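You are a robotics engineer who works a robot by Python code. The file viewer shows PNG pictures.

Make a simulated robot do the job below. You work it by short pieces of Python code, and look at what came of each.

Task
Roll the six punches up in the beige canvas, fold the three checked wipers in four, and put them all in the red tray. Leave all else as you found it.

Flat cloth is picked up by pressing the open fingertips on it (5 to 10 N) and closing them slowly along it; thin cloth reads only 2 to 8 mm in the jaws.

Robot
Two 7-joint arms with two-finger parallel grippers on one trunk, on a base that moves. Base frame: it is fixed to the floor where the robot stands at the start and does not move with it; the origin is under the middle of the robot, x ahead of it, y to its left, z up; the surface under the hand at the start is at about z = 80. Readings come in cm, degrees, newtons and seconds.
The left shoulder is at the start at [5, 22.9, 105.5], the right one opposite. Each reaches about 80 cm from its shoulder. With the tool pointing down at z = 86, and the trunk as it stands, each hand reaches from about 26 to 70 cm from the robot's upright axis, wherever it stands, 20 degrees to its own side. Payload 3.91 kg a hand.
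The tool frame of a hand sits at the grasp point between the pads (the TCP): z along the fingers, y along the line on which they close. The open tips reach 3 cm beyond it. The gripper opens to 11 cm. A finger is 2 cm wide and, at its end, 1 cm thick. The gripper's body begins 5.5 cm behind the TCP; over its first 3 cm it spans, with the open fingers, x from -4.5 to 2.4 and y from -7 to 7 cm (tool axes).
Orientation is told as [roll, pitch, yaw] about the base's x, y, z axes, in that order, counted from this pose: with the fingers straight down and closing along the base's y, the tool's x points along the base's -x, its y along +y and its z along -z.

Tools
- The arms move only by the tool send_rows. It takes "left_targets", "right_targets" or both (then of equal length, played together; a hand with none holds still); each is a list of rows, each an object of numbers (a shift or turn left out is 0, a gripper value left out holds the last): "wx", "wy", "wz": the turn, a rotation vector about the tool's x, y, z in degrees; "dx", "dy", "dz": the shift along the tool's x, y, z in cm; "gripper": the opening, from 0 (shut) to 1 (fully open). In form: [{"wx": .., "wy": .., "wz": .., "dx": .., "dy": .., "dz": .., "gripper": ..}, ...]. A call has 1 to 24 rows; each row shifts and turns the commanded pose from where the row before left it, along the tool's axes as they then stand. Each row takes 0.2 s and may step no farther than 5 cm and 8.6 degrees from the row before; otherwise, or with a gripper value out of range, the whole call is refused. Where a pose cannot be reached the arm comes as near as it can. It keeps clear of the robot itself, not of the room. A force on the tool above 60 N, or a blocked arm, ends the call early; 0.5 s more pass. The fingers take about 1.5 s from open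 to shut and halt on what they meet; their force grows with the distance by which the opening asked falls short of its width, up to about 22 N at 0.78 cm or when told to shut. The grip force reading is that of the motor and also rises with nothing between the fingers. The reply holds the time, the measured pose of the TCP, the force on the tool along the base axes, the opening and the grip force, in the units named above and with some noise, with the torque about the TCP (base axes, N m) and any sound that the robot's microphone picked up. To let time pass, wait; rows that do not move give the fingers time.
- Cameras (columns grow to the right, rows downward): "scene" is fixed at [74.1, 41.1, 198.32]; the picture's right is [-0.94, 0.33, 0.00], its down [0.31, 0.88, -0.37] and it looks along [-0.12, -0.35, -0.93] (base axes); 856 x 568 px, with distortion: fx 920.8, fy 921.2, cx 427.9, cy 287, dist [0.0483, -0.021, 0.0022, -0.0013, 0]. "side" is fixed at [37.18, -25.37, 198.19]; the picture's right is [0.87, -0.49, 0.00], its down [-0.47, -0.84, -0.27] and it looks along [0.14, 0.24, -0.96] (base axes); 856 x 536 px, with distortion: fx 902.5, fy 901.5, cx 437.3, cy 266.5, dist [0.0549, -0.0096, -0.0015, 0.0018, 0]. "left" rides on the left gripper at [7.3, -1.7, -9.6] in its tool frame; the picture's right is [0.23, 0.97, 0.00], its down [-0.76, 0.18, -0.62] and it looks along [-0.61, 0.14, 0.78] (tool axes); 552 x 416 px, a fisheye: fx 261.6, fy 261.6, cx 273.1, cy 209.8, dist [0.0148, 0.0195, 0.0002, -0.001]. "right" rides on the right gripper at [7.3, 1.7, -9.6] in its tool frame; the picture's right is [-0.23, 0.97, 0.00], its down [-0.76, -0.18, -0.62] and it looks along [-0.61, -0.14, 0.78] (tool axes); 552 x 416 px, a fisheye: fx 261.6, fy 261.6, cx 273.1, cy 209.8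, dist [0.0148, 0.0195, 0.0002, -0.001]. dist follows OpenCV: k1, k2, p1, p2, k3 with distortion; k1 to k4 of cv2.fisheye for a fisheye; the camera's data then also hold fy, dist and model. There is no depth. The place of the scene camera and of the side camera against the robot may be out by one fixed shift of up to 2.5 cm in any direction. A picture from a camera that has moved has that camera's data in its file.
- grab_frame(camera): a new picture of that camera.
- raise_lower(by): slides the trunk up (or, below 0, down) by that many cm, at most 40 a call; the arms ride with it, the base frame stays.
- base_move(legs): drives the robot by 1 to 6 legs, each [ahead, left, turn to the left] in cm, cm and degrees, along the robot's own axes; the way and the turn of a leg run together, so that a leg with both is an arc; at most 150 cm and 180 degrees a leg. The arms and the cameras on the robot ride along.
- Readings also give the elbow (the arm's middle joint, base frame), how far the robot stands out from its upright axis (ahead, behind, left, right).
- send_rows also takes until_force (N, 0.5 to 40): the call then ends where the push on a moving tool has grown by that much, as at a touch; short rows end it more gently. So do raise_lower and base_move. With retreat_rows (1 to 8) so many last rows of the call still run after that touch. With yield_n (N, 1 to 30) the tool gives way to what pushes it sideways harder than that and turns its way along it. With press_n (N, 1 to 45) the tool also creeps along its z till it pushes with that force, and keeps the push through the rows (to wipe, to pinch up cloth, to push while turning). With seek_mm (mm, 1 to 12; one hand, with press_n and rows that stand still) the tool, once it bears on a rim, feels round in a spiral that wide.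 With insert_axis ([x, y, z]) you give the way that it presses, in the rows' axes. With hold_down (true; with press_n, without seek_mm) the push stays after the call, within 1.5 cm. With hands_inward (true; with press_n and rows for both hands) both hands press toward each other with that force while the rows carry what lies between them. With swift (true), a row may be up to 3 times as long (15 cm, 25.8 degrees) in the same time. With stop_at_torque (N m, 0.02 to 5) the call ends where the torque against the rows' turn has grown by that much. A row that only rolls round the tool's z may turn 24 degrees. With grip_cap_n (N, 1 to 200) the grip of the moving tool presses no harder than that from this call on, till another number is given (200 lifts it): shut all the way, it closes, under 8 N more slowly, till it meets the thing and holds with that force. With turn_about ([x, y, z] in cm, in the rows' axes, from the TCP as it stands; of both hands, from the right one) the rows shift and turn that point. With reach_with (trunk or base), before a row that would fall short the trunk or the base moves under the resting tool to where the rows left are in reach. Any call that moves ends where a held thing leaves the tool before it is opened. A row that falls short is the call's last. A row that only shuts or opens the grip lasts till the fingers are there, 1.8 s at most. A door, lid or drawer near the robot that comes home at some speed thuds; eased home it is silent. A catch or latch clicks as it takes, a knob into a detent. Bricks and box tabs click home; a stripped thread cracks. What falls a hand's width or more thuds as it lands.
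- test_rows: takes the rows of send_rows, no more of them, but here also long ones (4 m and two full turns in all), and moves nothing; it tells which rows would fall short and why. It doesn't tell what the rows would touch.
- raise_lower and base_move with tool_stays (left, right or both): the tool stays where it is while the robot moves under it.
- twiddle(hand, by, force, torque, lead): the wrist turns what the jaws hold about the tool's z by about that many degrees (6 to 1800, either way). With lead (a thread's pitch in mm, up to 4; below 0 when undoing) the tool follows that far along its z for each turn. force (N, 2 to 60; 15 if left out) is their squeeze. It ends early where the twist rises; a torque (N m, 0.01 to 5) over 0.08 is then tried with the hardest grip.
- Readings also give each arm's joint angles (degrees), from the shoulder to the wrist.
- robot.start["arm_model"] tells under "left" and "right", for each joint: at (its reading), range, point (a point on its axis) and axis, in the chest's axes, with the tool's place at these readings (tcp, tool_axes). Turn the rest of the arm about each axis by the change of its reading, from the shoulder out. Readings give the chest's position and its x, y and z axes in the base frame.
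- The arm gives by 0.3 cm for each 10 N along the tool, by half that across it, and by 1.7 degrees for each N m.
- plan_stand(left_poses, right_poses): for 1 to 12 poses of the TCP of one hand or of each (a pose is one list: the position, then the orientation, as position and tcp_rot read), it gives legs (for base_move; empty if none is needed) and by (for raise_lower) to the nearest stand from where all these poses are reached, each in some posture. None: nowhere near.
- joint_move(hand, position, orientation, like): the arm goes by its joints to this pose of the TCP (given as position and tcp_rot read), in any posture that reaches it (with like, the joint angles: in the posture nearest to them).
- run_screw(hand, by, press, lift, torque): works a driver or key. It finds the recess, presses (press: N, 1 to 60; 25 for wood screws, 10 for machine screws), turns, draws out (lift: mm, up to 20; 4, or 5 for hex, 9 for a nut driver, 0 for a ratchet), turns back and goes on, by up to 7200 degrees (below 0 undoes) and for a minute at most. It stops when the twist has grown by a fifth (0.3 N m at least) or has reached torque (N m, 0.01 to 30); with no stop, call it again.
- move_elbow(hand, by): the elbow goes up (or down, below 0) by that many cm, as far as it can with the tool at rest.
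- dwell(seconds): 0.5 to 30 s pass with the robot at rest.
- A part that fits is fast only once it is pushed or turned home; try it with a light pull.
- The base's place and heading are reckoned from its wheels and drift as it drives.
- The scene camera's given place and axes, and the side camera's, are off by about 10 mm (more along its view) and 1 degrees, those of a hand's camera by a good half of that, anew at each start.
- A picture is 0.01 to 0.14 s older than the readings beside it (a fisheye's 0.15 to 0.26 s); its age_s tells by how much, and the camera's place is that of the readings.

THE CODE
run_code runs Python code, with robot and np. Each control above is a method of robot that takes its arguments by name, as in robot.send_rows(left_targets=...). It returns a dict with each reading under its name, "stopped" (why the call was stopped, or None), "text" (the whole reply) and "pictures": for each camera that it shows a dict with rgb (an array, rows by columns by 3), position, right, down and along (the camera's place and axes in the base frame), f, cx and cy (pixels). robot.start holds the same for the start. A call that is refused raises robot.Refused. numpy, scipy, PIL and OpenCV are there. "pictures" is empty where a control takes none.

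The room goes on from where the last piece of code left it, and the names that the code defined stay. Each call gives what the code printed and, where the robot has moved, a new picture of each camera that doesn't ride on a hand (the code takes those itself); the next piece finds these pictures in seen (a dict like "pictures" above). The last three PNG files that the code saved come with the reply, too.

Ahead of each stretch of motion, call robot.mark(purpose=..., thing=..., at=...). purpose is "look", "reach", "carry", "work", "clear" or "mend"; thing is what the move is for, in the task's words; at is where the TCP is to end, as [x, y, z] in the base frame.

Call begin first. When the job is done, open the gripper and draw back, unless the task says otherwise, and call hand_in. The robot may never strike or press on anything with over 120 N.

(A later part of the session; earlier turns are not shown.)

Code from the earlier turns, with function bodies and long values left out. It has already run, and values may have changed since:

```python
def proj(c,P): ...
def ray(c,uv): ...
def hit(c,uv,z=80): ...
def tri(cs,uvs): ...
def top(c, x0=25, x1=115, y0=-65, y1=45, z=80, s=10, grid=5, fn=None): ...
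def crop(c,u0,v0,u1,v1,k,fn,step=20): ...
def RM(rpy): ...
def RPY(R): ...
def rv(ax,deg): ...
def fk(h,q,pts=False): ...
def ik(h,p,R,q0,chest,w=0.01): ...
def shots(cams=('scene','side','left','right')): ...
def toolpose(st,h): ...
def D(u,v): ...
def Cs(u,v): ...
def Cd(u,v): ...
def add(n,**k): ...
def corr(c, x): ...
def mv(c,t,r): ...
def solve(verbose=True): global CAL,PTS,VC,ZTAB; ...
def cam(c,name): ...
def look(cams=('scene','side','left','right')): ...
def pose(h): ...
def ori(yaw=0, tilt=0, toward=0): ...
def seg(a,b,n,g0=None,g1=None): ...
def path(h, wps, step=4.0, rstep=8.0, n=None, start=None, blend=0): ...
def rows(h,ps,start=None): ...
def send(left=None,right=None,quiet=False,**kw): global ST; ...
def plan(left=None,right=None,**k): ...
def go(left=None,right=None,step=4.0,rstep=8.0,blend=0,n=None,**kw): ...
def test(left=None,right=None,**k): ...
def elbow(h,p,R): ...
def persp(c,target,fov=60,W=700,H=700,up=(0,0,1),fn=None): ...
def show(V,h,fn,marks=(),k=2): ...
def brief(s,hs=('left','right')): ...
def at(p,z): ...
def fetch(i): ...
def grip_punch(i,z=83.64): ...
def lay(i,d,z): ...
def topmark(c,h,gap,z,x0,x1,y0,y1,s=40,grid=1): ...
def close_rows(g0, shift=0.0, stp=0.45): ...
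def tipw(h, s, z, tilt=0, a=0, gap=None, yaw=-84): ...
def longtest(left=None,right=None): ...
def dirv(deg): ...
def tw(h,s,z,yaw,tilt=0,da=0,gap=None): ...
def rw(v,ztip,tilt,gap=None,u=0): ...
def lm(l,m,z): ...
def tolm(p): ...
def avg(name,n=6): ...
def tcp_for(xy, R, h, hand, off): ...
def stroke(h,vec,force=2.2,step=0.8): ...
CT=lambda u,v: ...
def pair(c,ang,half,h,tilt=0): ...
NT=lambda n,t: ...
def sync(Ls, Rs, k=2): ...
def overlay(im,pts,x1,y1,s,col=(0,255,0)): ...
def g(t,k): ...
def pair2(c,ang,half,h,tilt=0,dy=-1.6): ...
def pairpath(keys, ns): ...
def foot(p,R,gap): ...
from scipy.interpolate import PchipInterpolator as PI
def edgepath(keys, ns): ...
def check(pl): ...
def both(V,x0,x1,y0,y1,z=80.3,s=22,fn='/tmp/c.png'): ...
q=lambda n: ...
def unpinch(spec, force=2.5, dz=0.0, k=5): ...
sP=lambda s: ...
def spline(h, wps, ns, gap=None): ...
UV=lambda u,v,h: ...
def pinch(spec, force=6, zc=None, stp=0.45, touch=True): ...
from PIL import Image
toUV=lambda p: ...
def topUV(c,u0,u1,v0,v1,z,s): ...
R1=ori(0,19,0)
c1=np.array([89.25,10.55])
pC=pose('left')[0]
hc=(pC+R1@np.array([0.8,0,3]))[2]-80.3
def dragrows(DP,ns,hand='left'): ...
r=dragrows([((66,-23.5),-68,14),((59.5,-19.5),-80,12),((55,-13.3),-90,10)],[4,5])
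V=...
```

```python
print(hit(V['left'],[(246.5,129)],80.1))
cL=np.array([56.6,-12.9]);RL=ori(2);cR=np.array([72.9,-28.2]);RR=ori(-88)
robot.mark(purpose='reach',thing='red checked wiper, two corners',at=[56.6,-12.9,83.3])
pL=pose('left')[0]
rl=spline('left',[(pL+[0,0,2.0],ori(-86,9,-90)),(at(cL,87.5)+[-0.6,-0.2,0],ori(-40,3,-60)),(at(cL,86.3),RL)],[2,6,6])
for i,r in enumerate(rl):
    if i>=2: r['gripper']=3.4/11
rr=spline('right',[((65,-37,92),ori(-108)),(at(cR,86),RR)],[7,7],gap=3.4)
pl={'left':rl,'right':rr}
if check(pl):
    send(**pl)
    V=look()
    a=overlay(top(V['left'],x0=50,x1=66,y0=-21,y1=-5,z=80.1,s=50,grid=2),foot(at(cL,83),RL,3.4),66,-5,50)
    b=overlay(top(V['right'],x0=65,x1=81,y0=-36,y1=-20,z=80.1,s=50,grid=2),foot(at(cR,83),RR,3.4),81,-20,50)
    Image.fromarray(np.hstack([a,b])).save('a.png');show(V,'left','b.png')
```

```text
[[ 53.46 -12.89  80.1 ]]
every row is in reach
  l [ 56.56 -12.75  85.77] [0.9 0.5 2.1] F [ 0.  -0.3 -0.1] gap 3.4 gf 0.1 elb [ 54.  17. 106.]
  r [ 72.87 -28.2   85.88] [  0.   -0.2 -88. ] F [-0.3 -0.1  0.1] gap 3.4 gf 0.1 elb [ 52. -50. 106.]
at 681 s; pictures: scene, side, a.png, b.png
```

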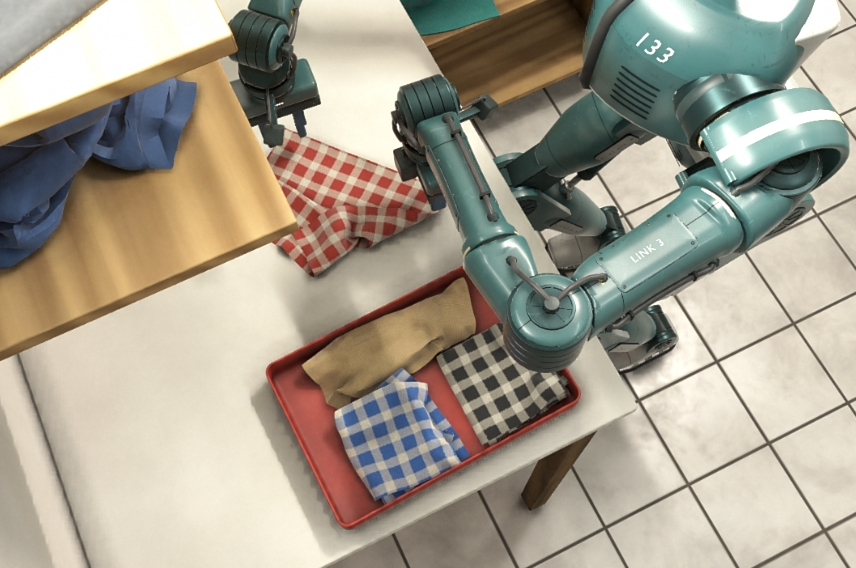

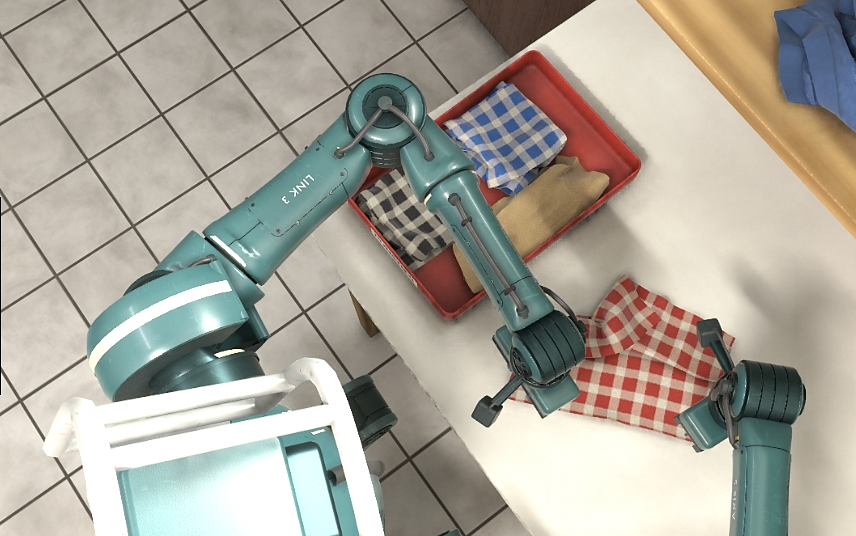

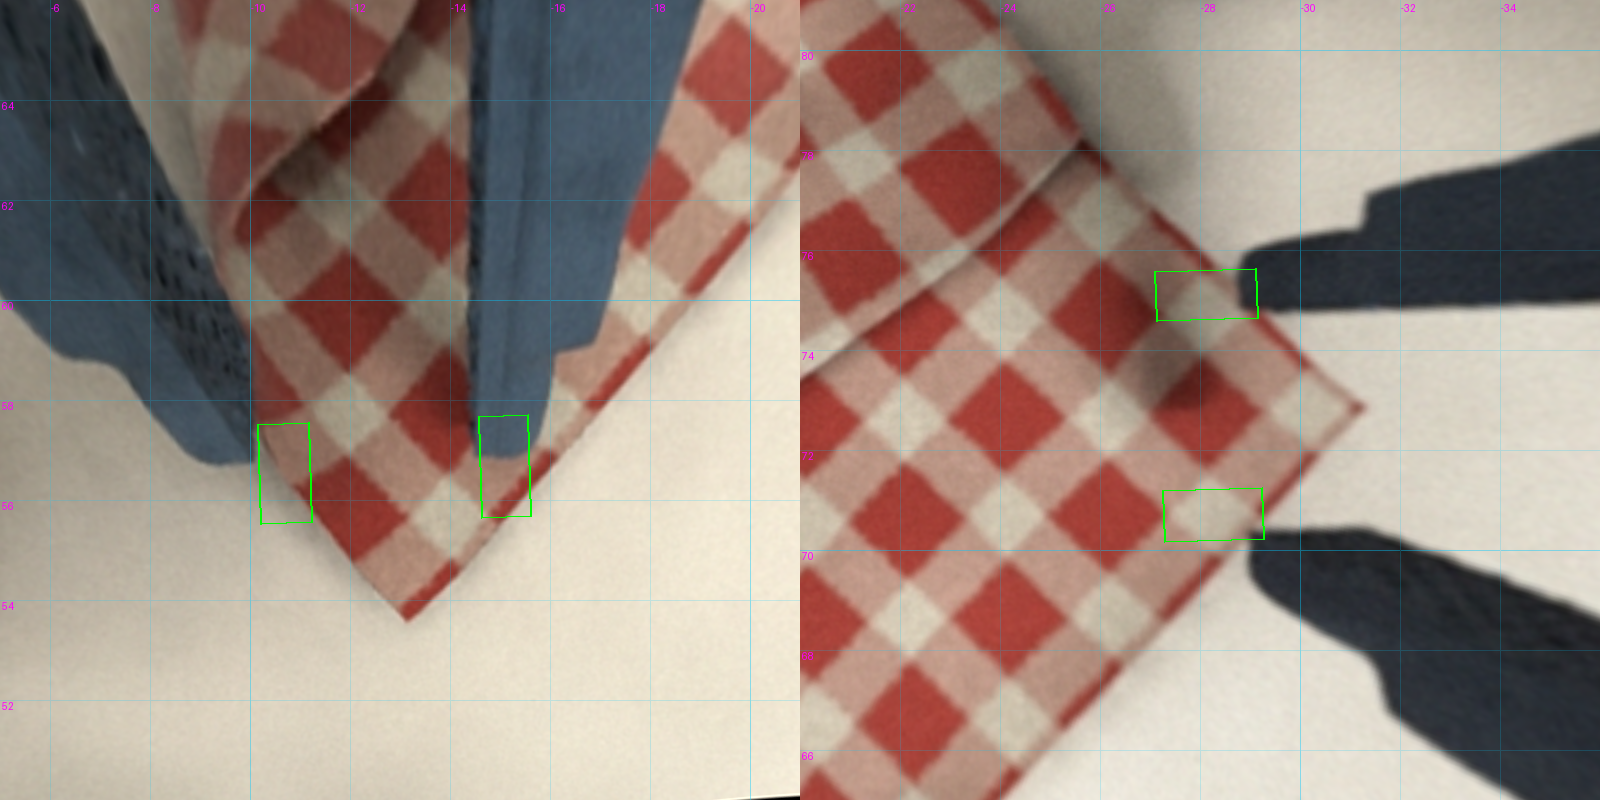

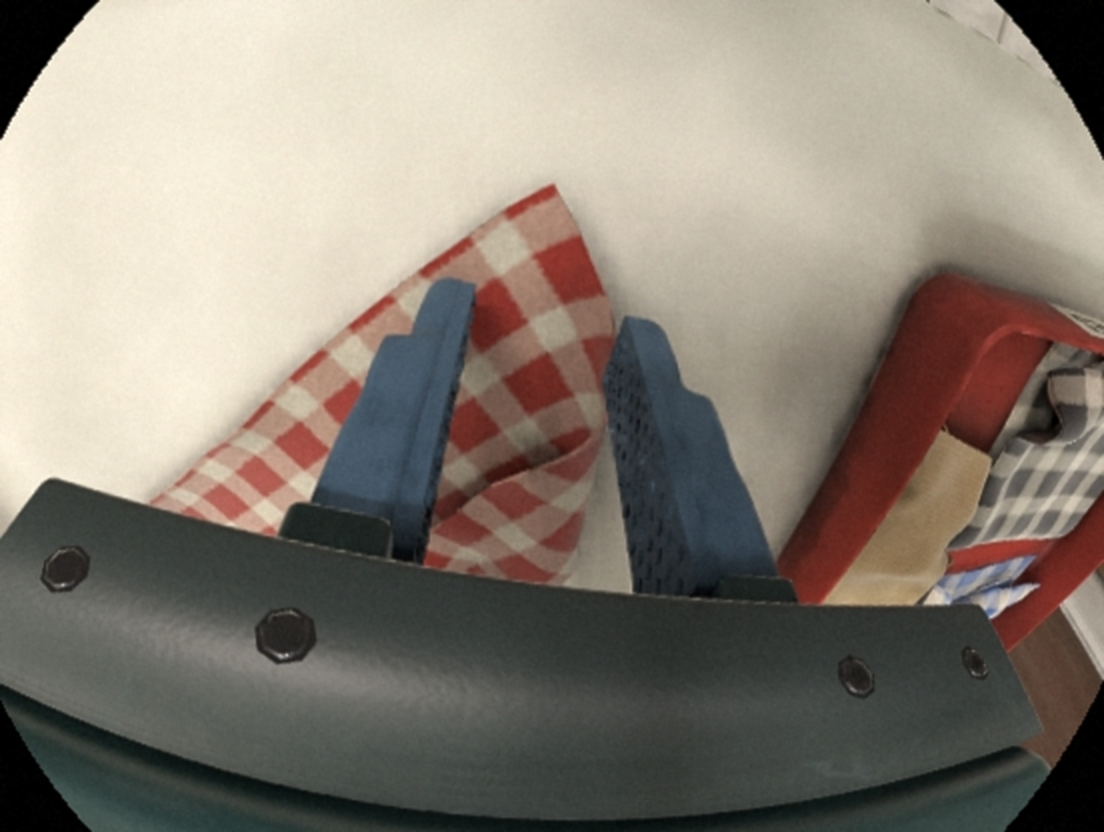

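```python
cL=np.array([56.85,-13.1]);cR=np.array([72.8,-28.05]);e=dirv(-43)
go(left=[(at(cL,84.7),RL)],right=[(at(cR,84.3),RR)],step=0.8,quiet=True)
pinch({'left':(cL,RL,3.4,1.15*e),'right':(cR,RR,3.4,-1.15*e)},force=7)
V=look(('left','right'));show(V,'left','a.png');show(V,'right','b.png')
```

```text
l [ 57.64 -13.82  83.34] [-0.1 -0.2  2.1] F [-1.4  1.1  7.3] gap 0.18 gf 22.0 elb [ 54.  16. 105.]
  r [ 72.   -27.39  82.83] [ -0.1   0.4 -88.1] F [ 1.2 -1.4  6.8] gap 0.26 gf 22.0 elb [ 52. -50. 105.]
at 686 s; pictures: scene, side, a.png, b.png
```

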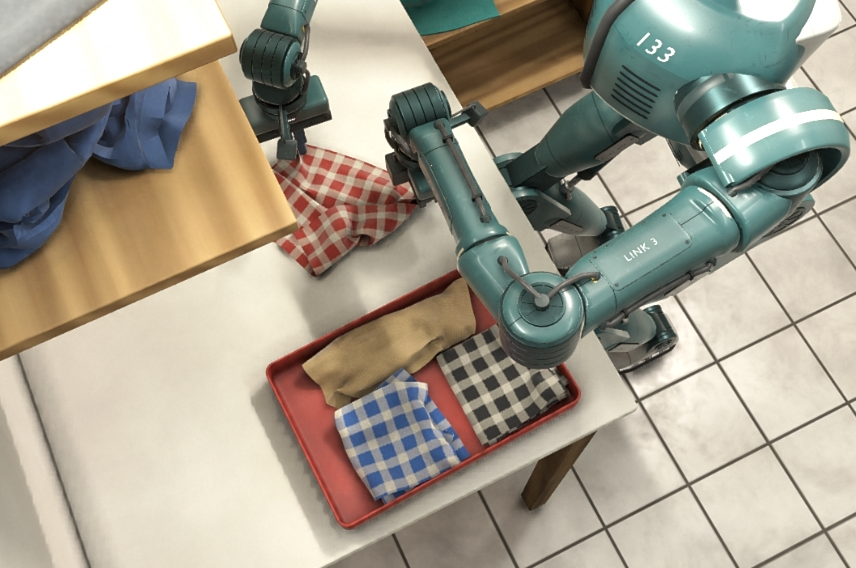

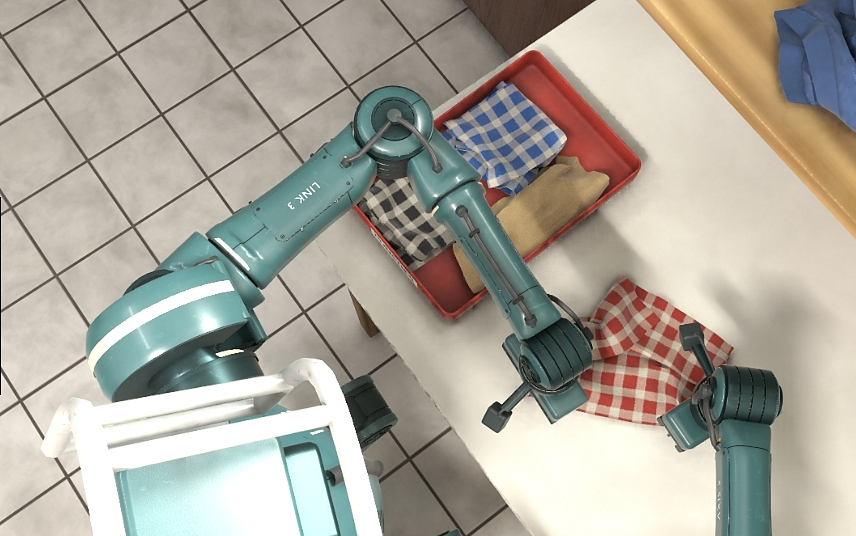

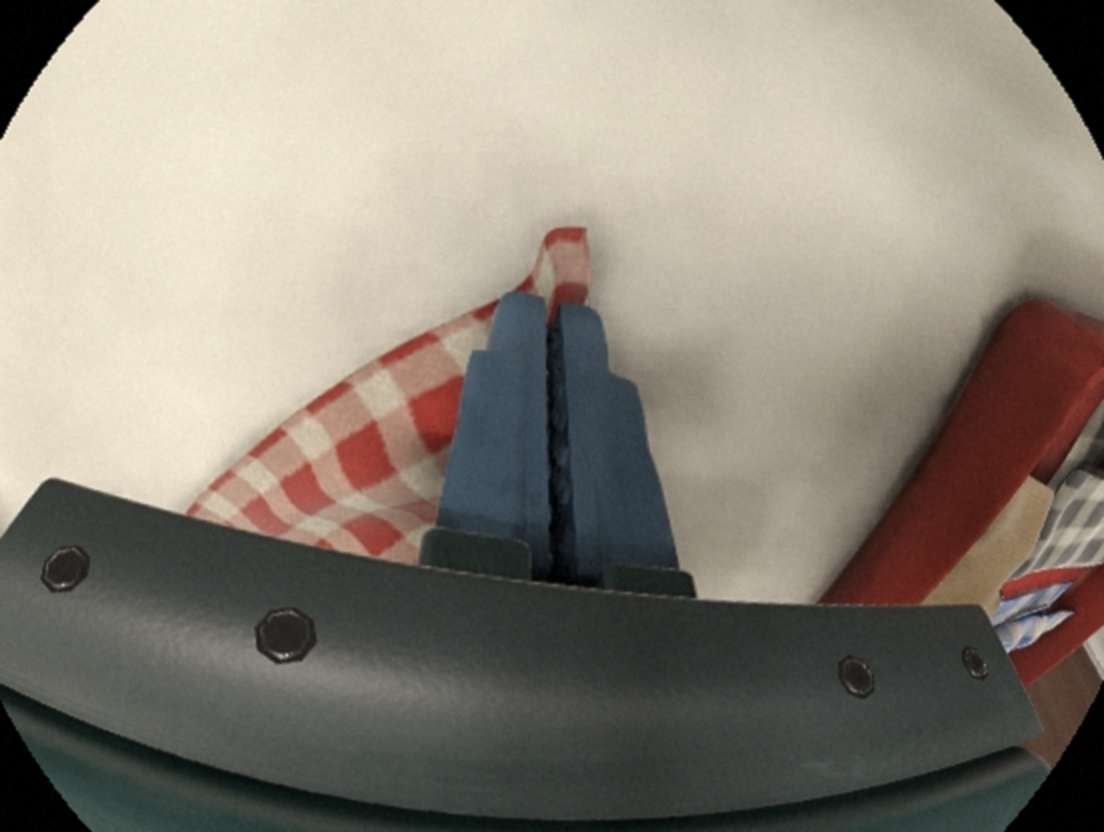

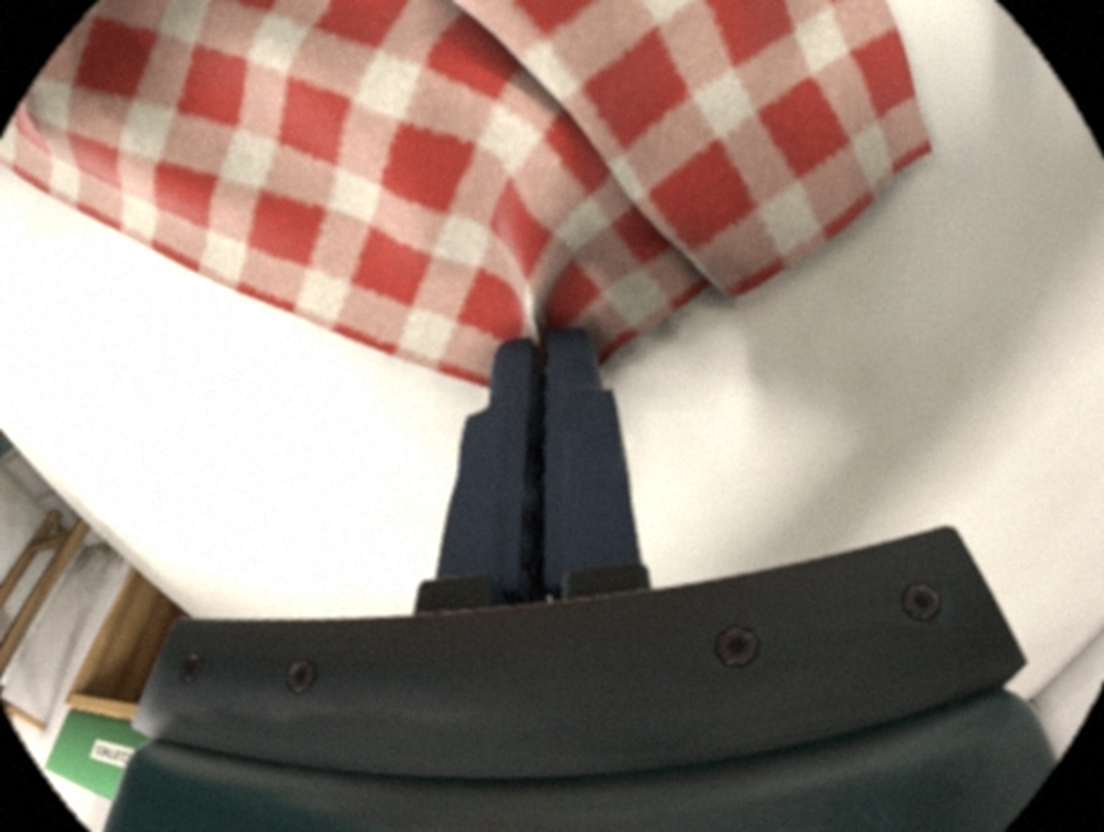

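```python
pl,Ls,Rs=edgepath([(61.5,-19.9,120,9.1,8.5,-30,-87),(57,-18.8,100,9.0,18.5,-72,-86),(55,-18.4,90,9.0,24.6,-100,-85)],[6,6,6])
robot.mark(purpose='work',thing='red checked wiper',at=[55,-9.4,107.9])
if check(pl):
    send(**pl)
    V=look();show(V,'left','a.png');crop(V['side'],450,300,660,536,4.5,'b.png');crop(V['scene'],280,0,560,300,3.5,'c.png')
```

```text
every row is in reach
  l [ 55.14  -9.39 107.62] [  -0.3   -0.1 -100.3] F [ 0.3 -0.4  0.1] gap 0.18 gf 22.0 elb [ 50.  19. 119.]
  r [ 54.97 -27.33 107.19] [ -0.2  -0.1 -84.8] F [-0.1  0.   0.1] gap 0.26 gf 21.9 elb [ 47. -55. 118.]
at 692 s; pictures: scene, side, a.png, b.png, c.png
```

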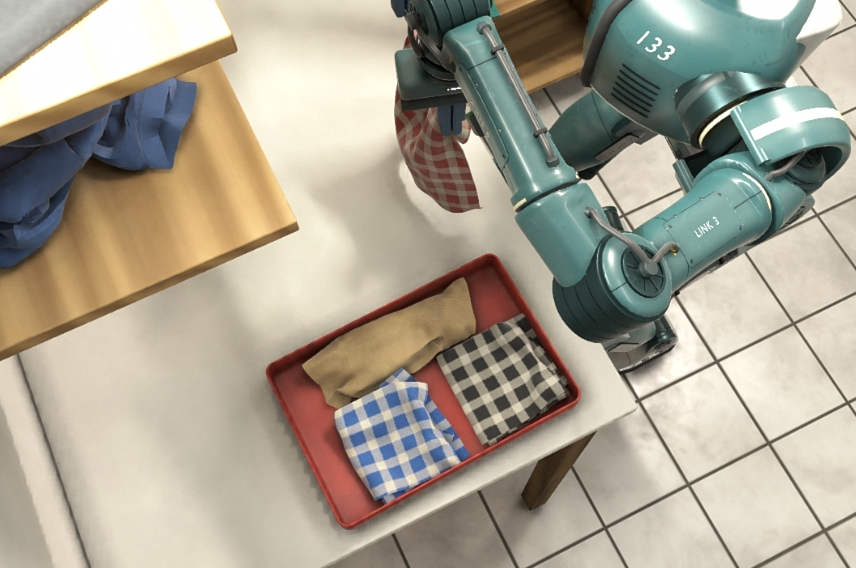

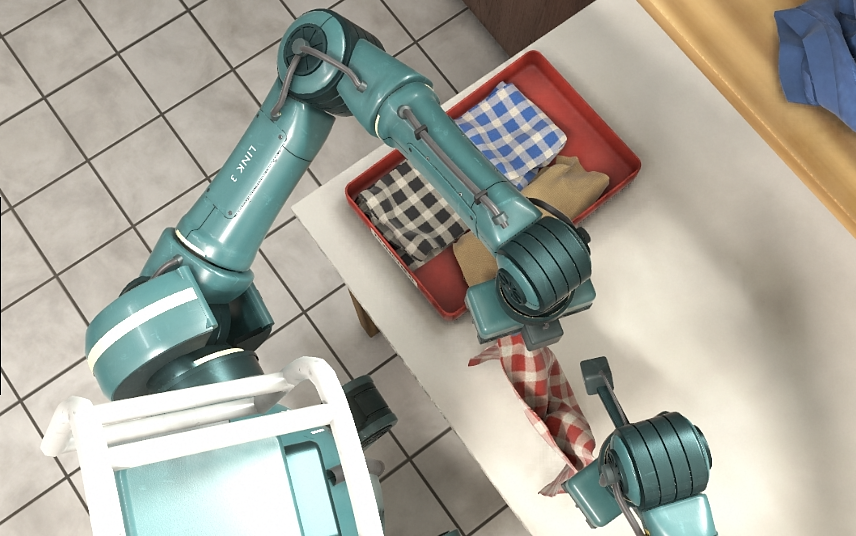

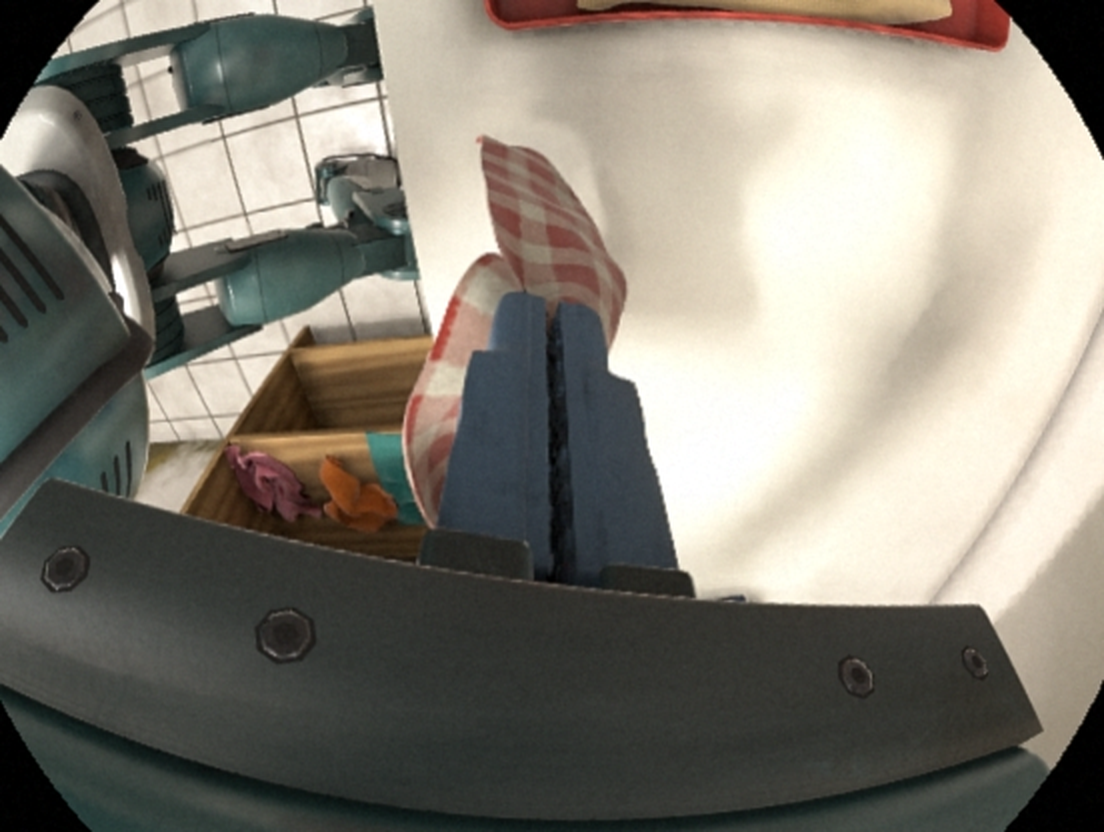

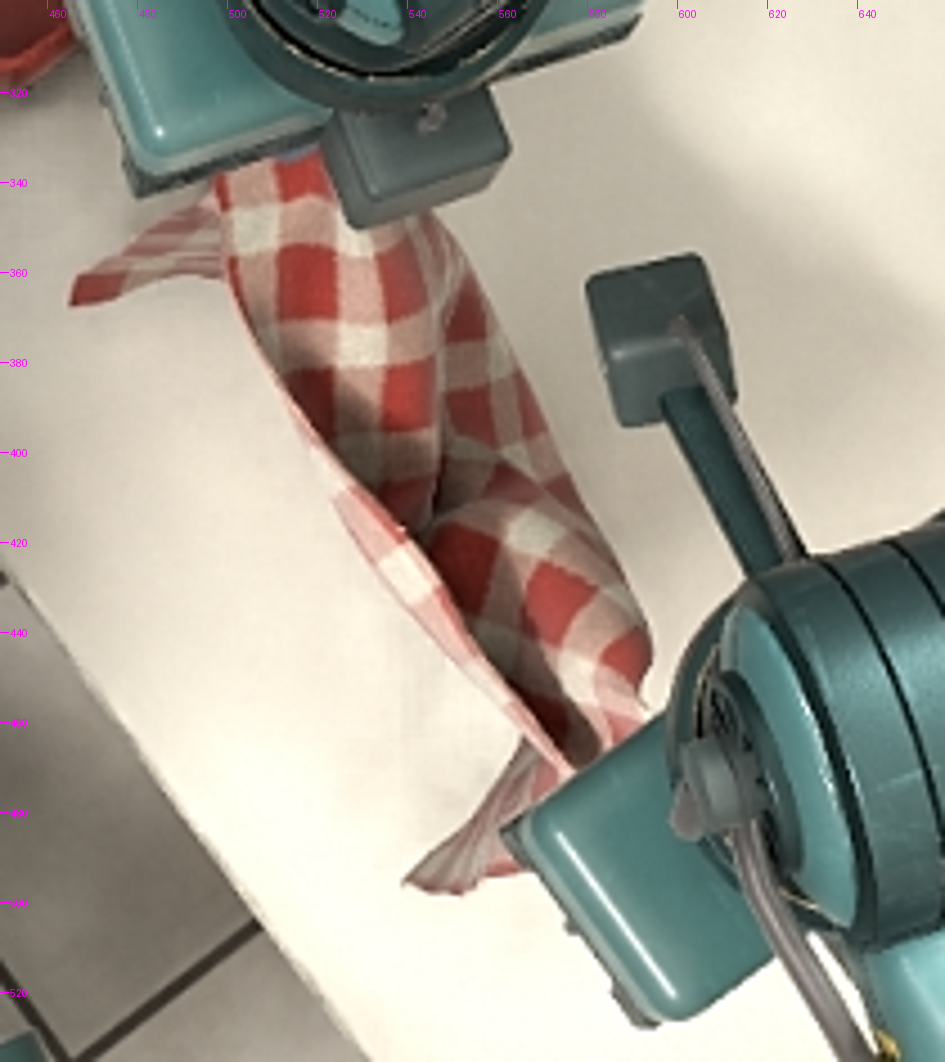

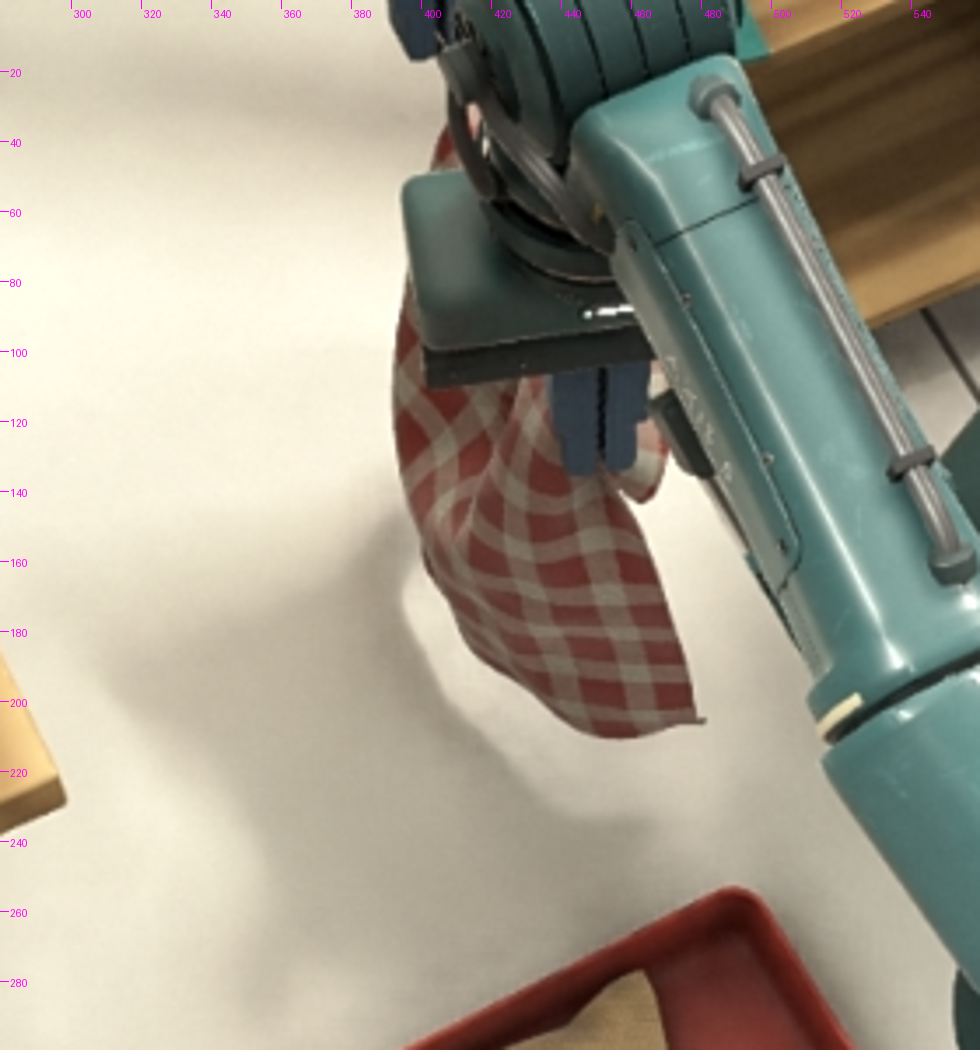

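```python
p,e=tri([V['scene'],V['side']],[(481,205),(465,367)]);print(p,e)
pl,Ls,Rs=edgepath([(57.6,-18.4,90,9.3,20.8,-100,-85),(65.0,-18.5,90,9.4,15.2,-100,-85),(73.0,-18.6,90,9.4,9.8,-100,-85)],[4,6,6])
robot.mark(purpose='work',thing='red checked wiper',at=[73.0,-9.2,93.1])
if check(pl):
    send(**pl)
    V=look();both(V,46,82,-38,4,80.2,20,'a.png');show(V,'left','b.png');show(V,'right','c.png')
```

```text
[50.49 -8.12 83.62] [0.269609807664648, 0.2696098076646475]
every row is in reach
  l [73.   -9.16 93.17] [  0.1  -0.1 -99.8] F [ 0.1 -0.2  0.4] gap 0.18 gf 22.3 elb [ 54.  14. 110.]
  r [ 73.01 -27.94  92.67] [  0.3   0.  -84.9] F [-0.5 -0.1  0.2] gap 0.26 gf 22.6 elb [ 52. -50. 110.]
at 696 s; pictures: scene, side, a.png, b.png, c.png
```

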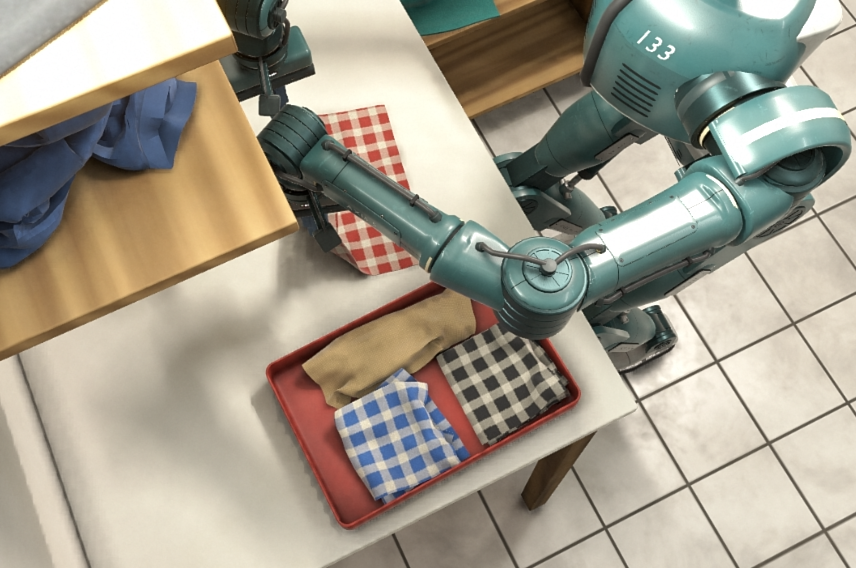

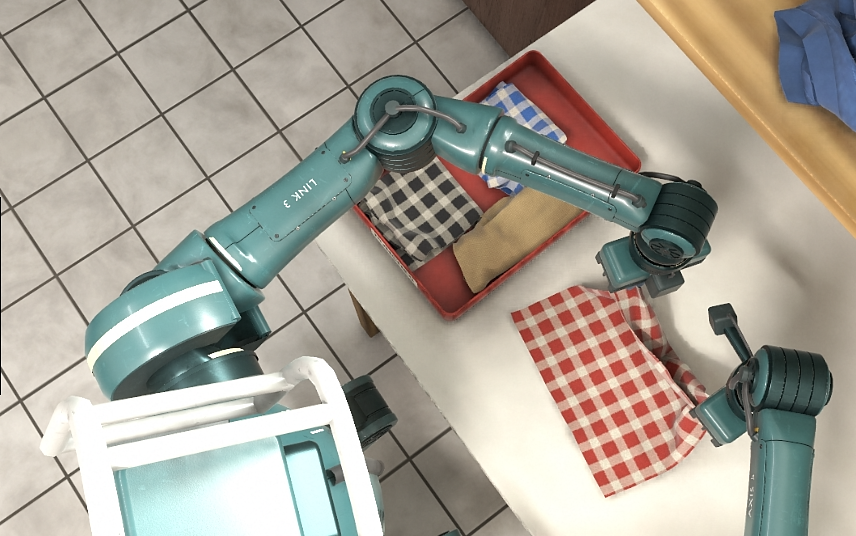

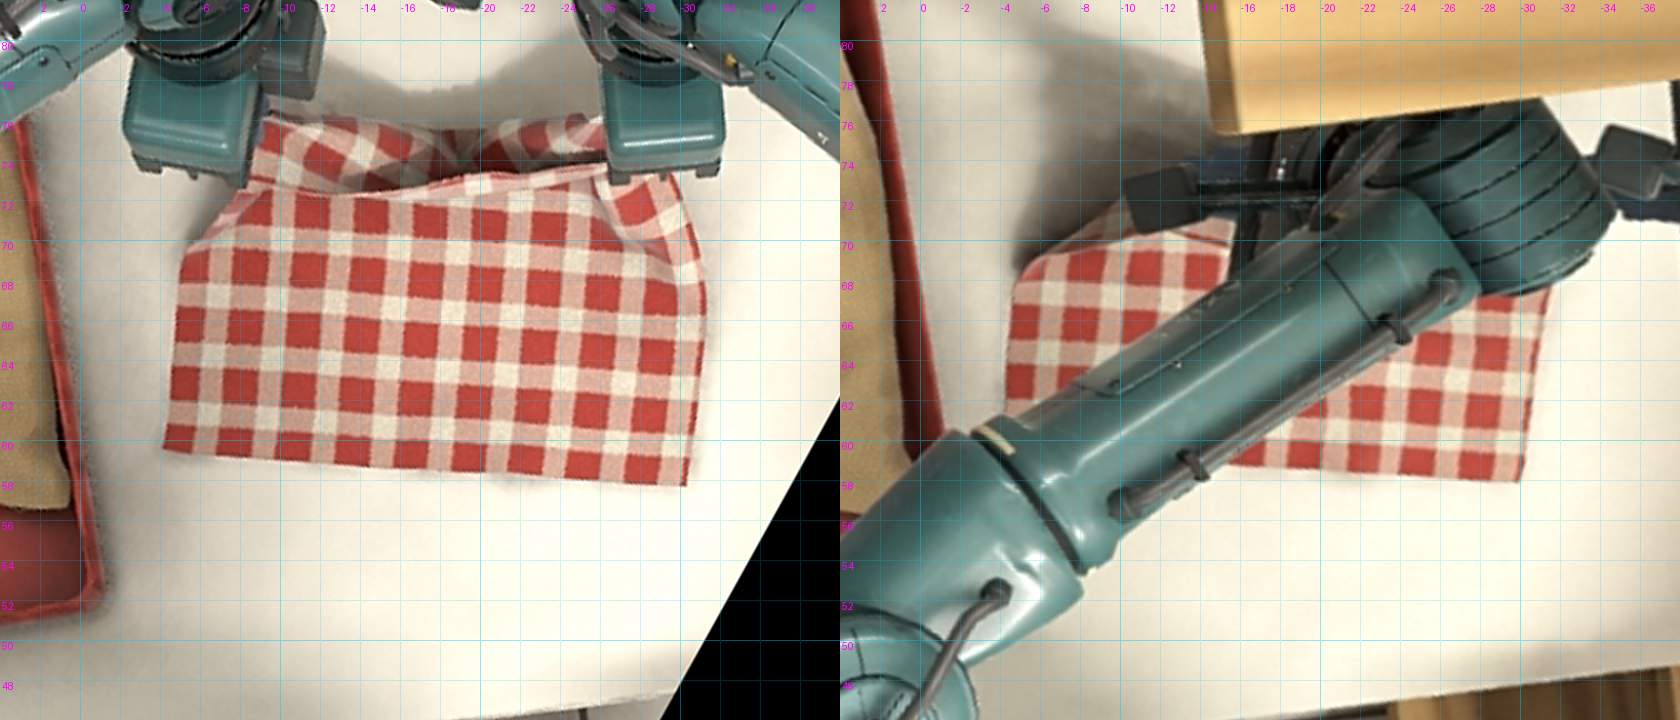

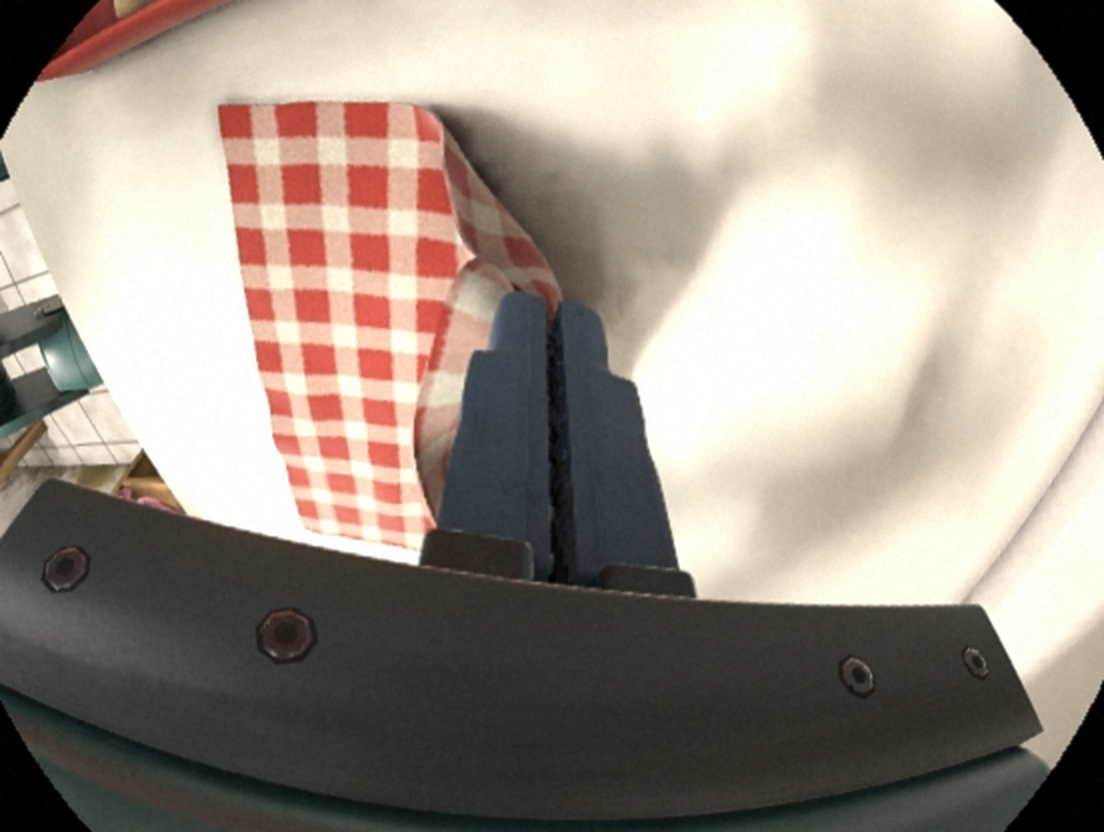

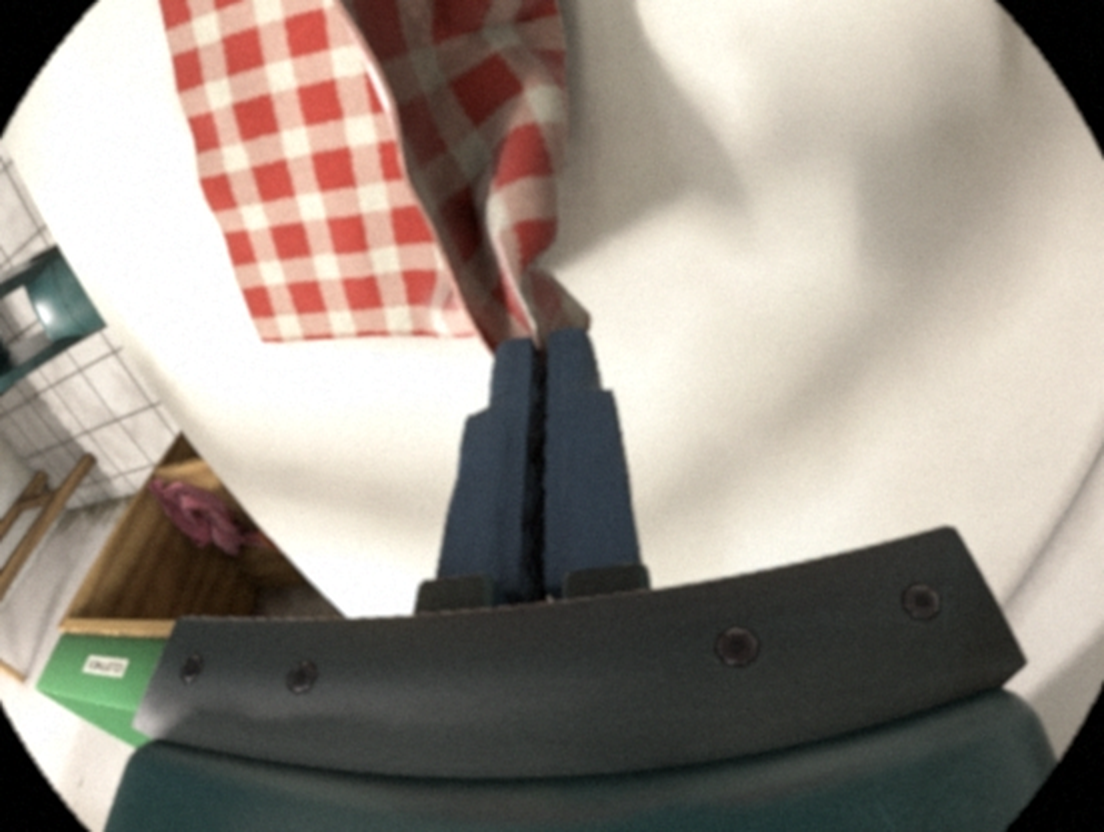

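```python
ang=85.9;Mb=np.array([58.65,-17.2]);nb=dirv(ang-90)[:2];eb=dirv(ang)[:2]
K=lambda rel,sh,h,yl,yr,a=ang:(*(Mb+rel*nb+sh*eb),a,9.35,h,yl,yr)
pl,Ls,Rs=edgepath([K(11.8,0.1,10.7,-88,-98,87.5),K(7.8,0.55,9.1,-70,-117),K(4.2,0.55,5.4,-55,-133),K(2.7,0.55,2.5,ang-135,ang-225)],[3,4,4,3])
robot.mark(purpose='work',thing='red checked wiper',at=[61.7,-7.4,84.0])
if check(pl):
    send(**pl)
    V=look();both(V,46,82,-38,4,80.2,20,'a.png');show(V,'left','b.png');show(V,'right','c.png')
```

```text
every row is in reach
  l [62.06 -7.5  85.81] [  0.1   0.1 -49.3] F [ 0.2 -0.4  0.5] gap 0.18 gf 22.5 elb [ 52.  21. 109.]
  r [ 60.72 -26.23  85.46] [  -0.3   -0.2 -139.2] F [-0.3 -0.1  0.3] gap 0.26 gf 22.3 elb [ 50. -54. 109.]
at 700 s; pictures: scene, side, a.png, b.png, c.png
```

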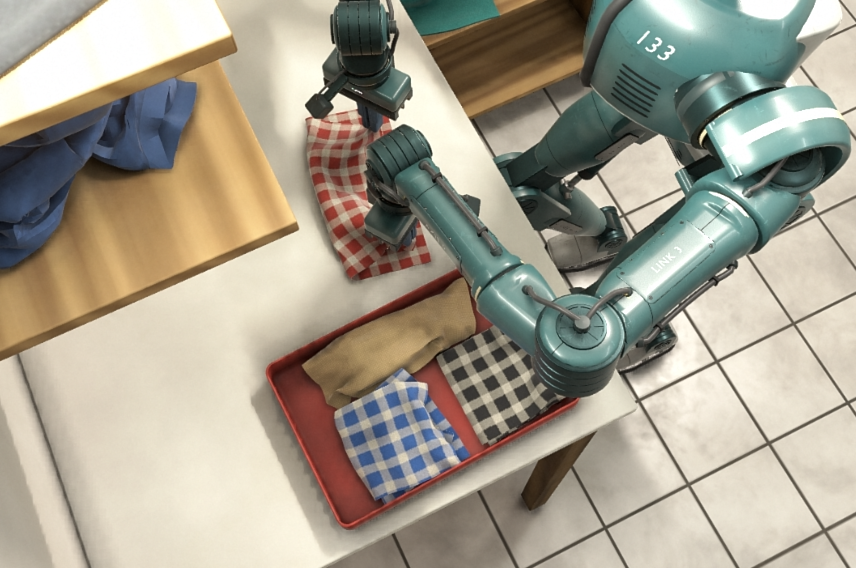

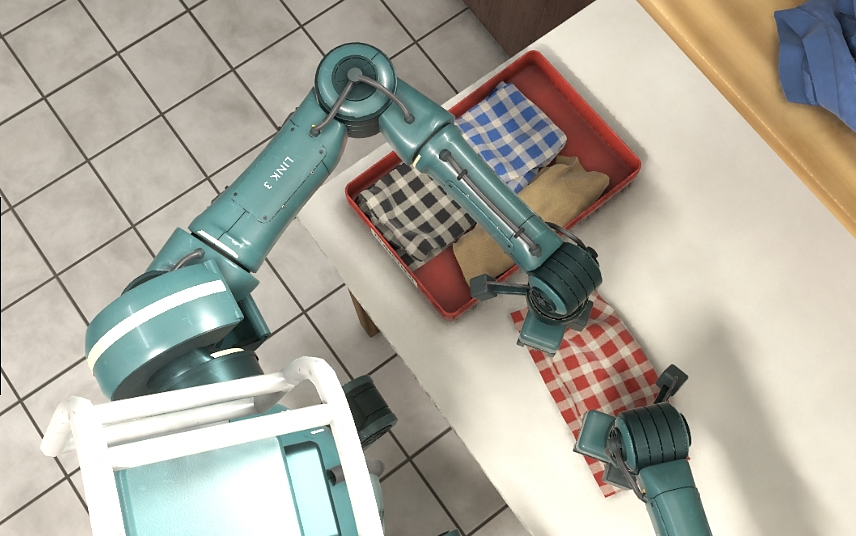

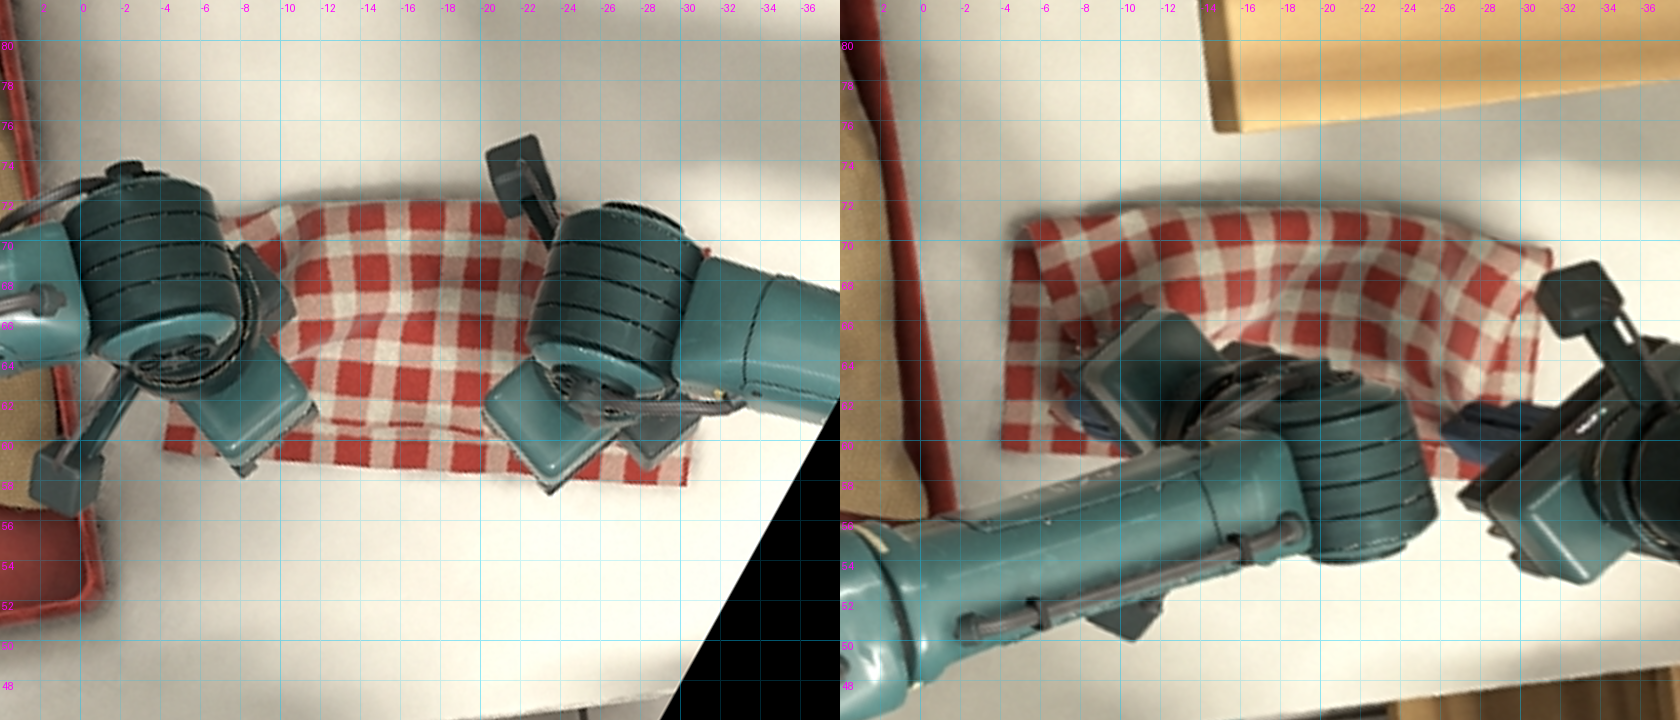

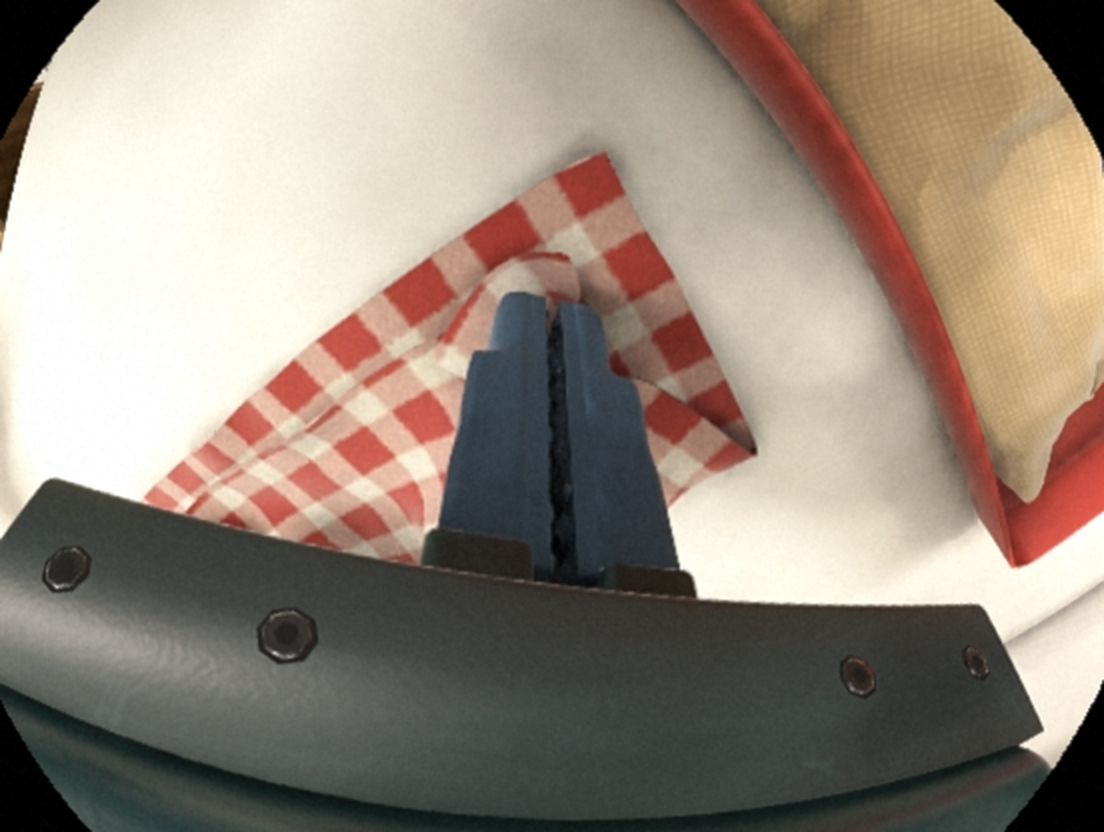

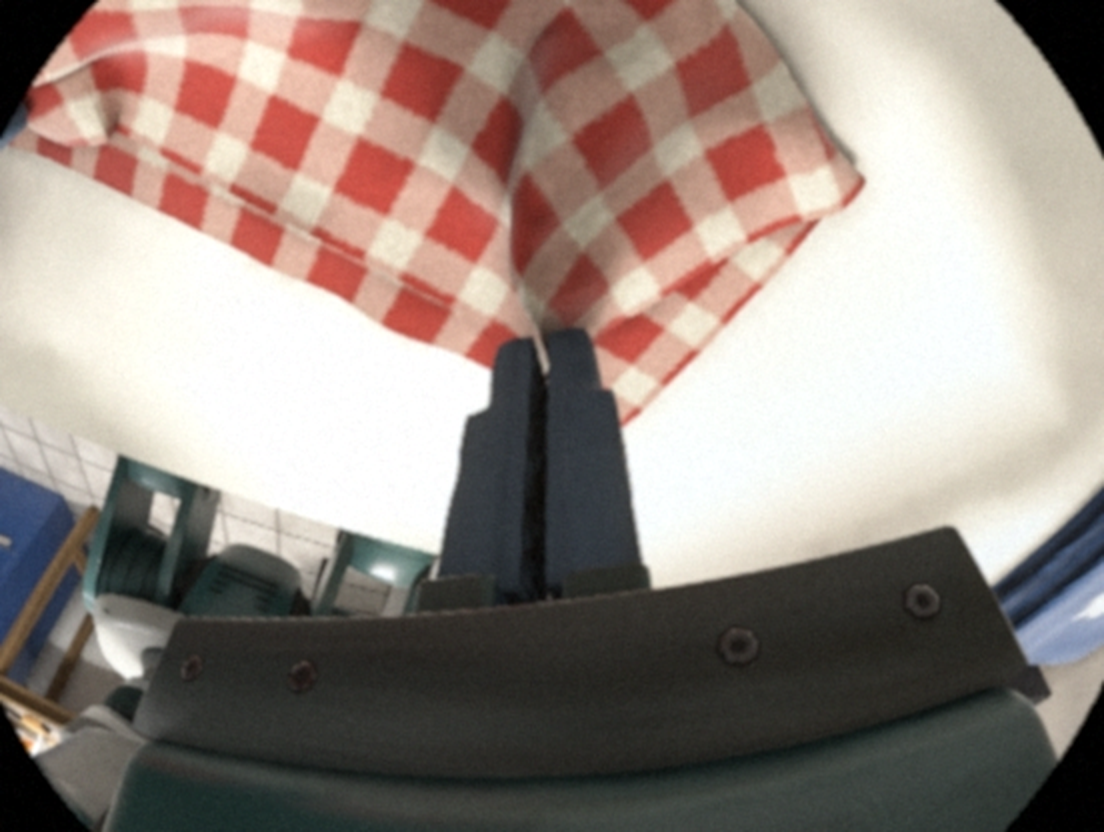

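```python
cc=avg('scene',8);crop(cc,320,190,450,295,9,'a.png')
cl=avg('left',4);crop(cl,200,100,400,270,6,'b.png')
```

```text
at 700 s; pictures: a.png, b.png
```

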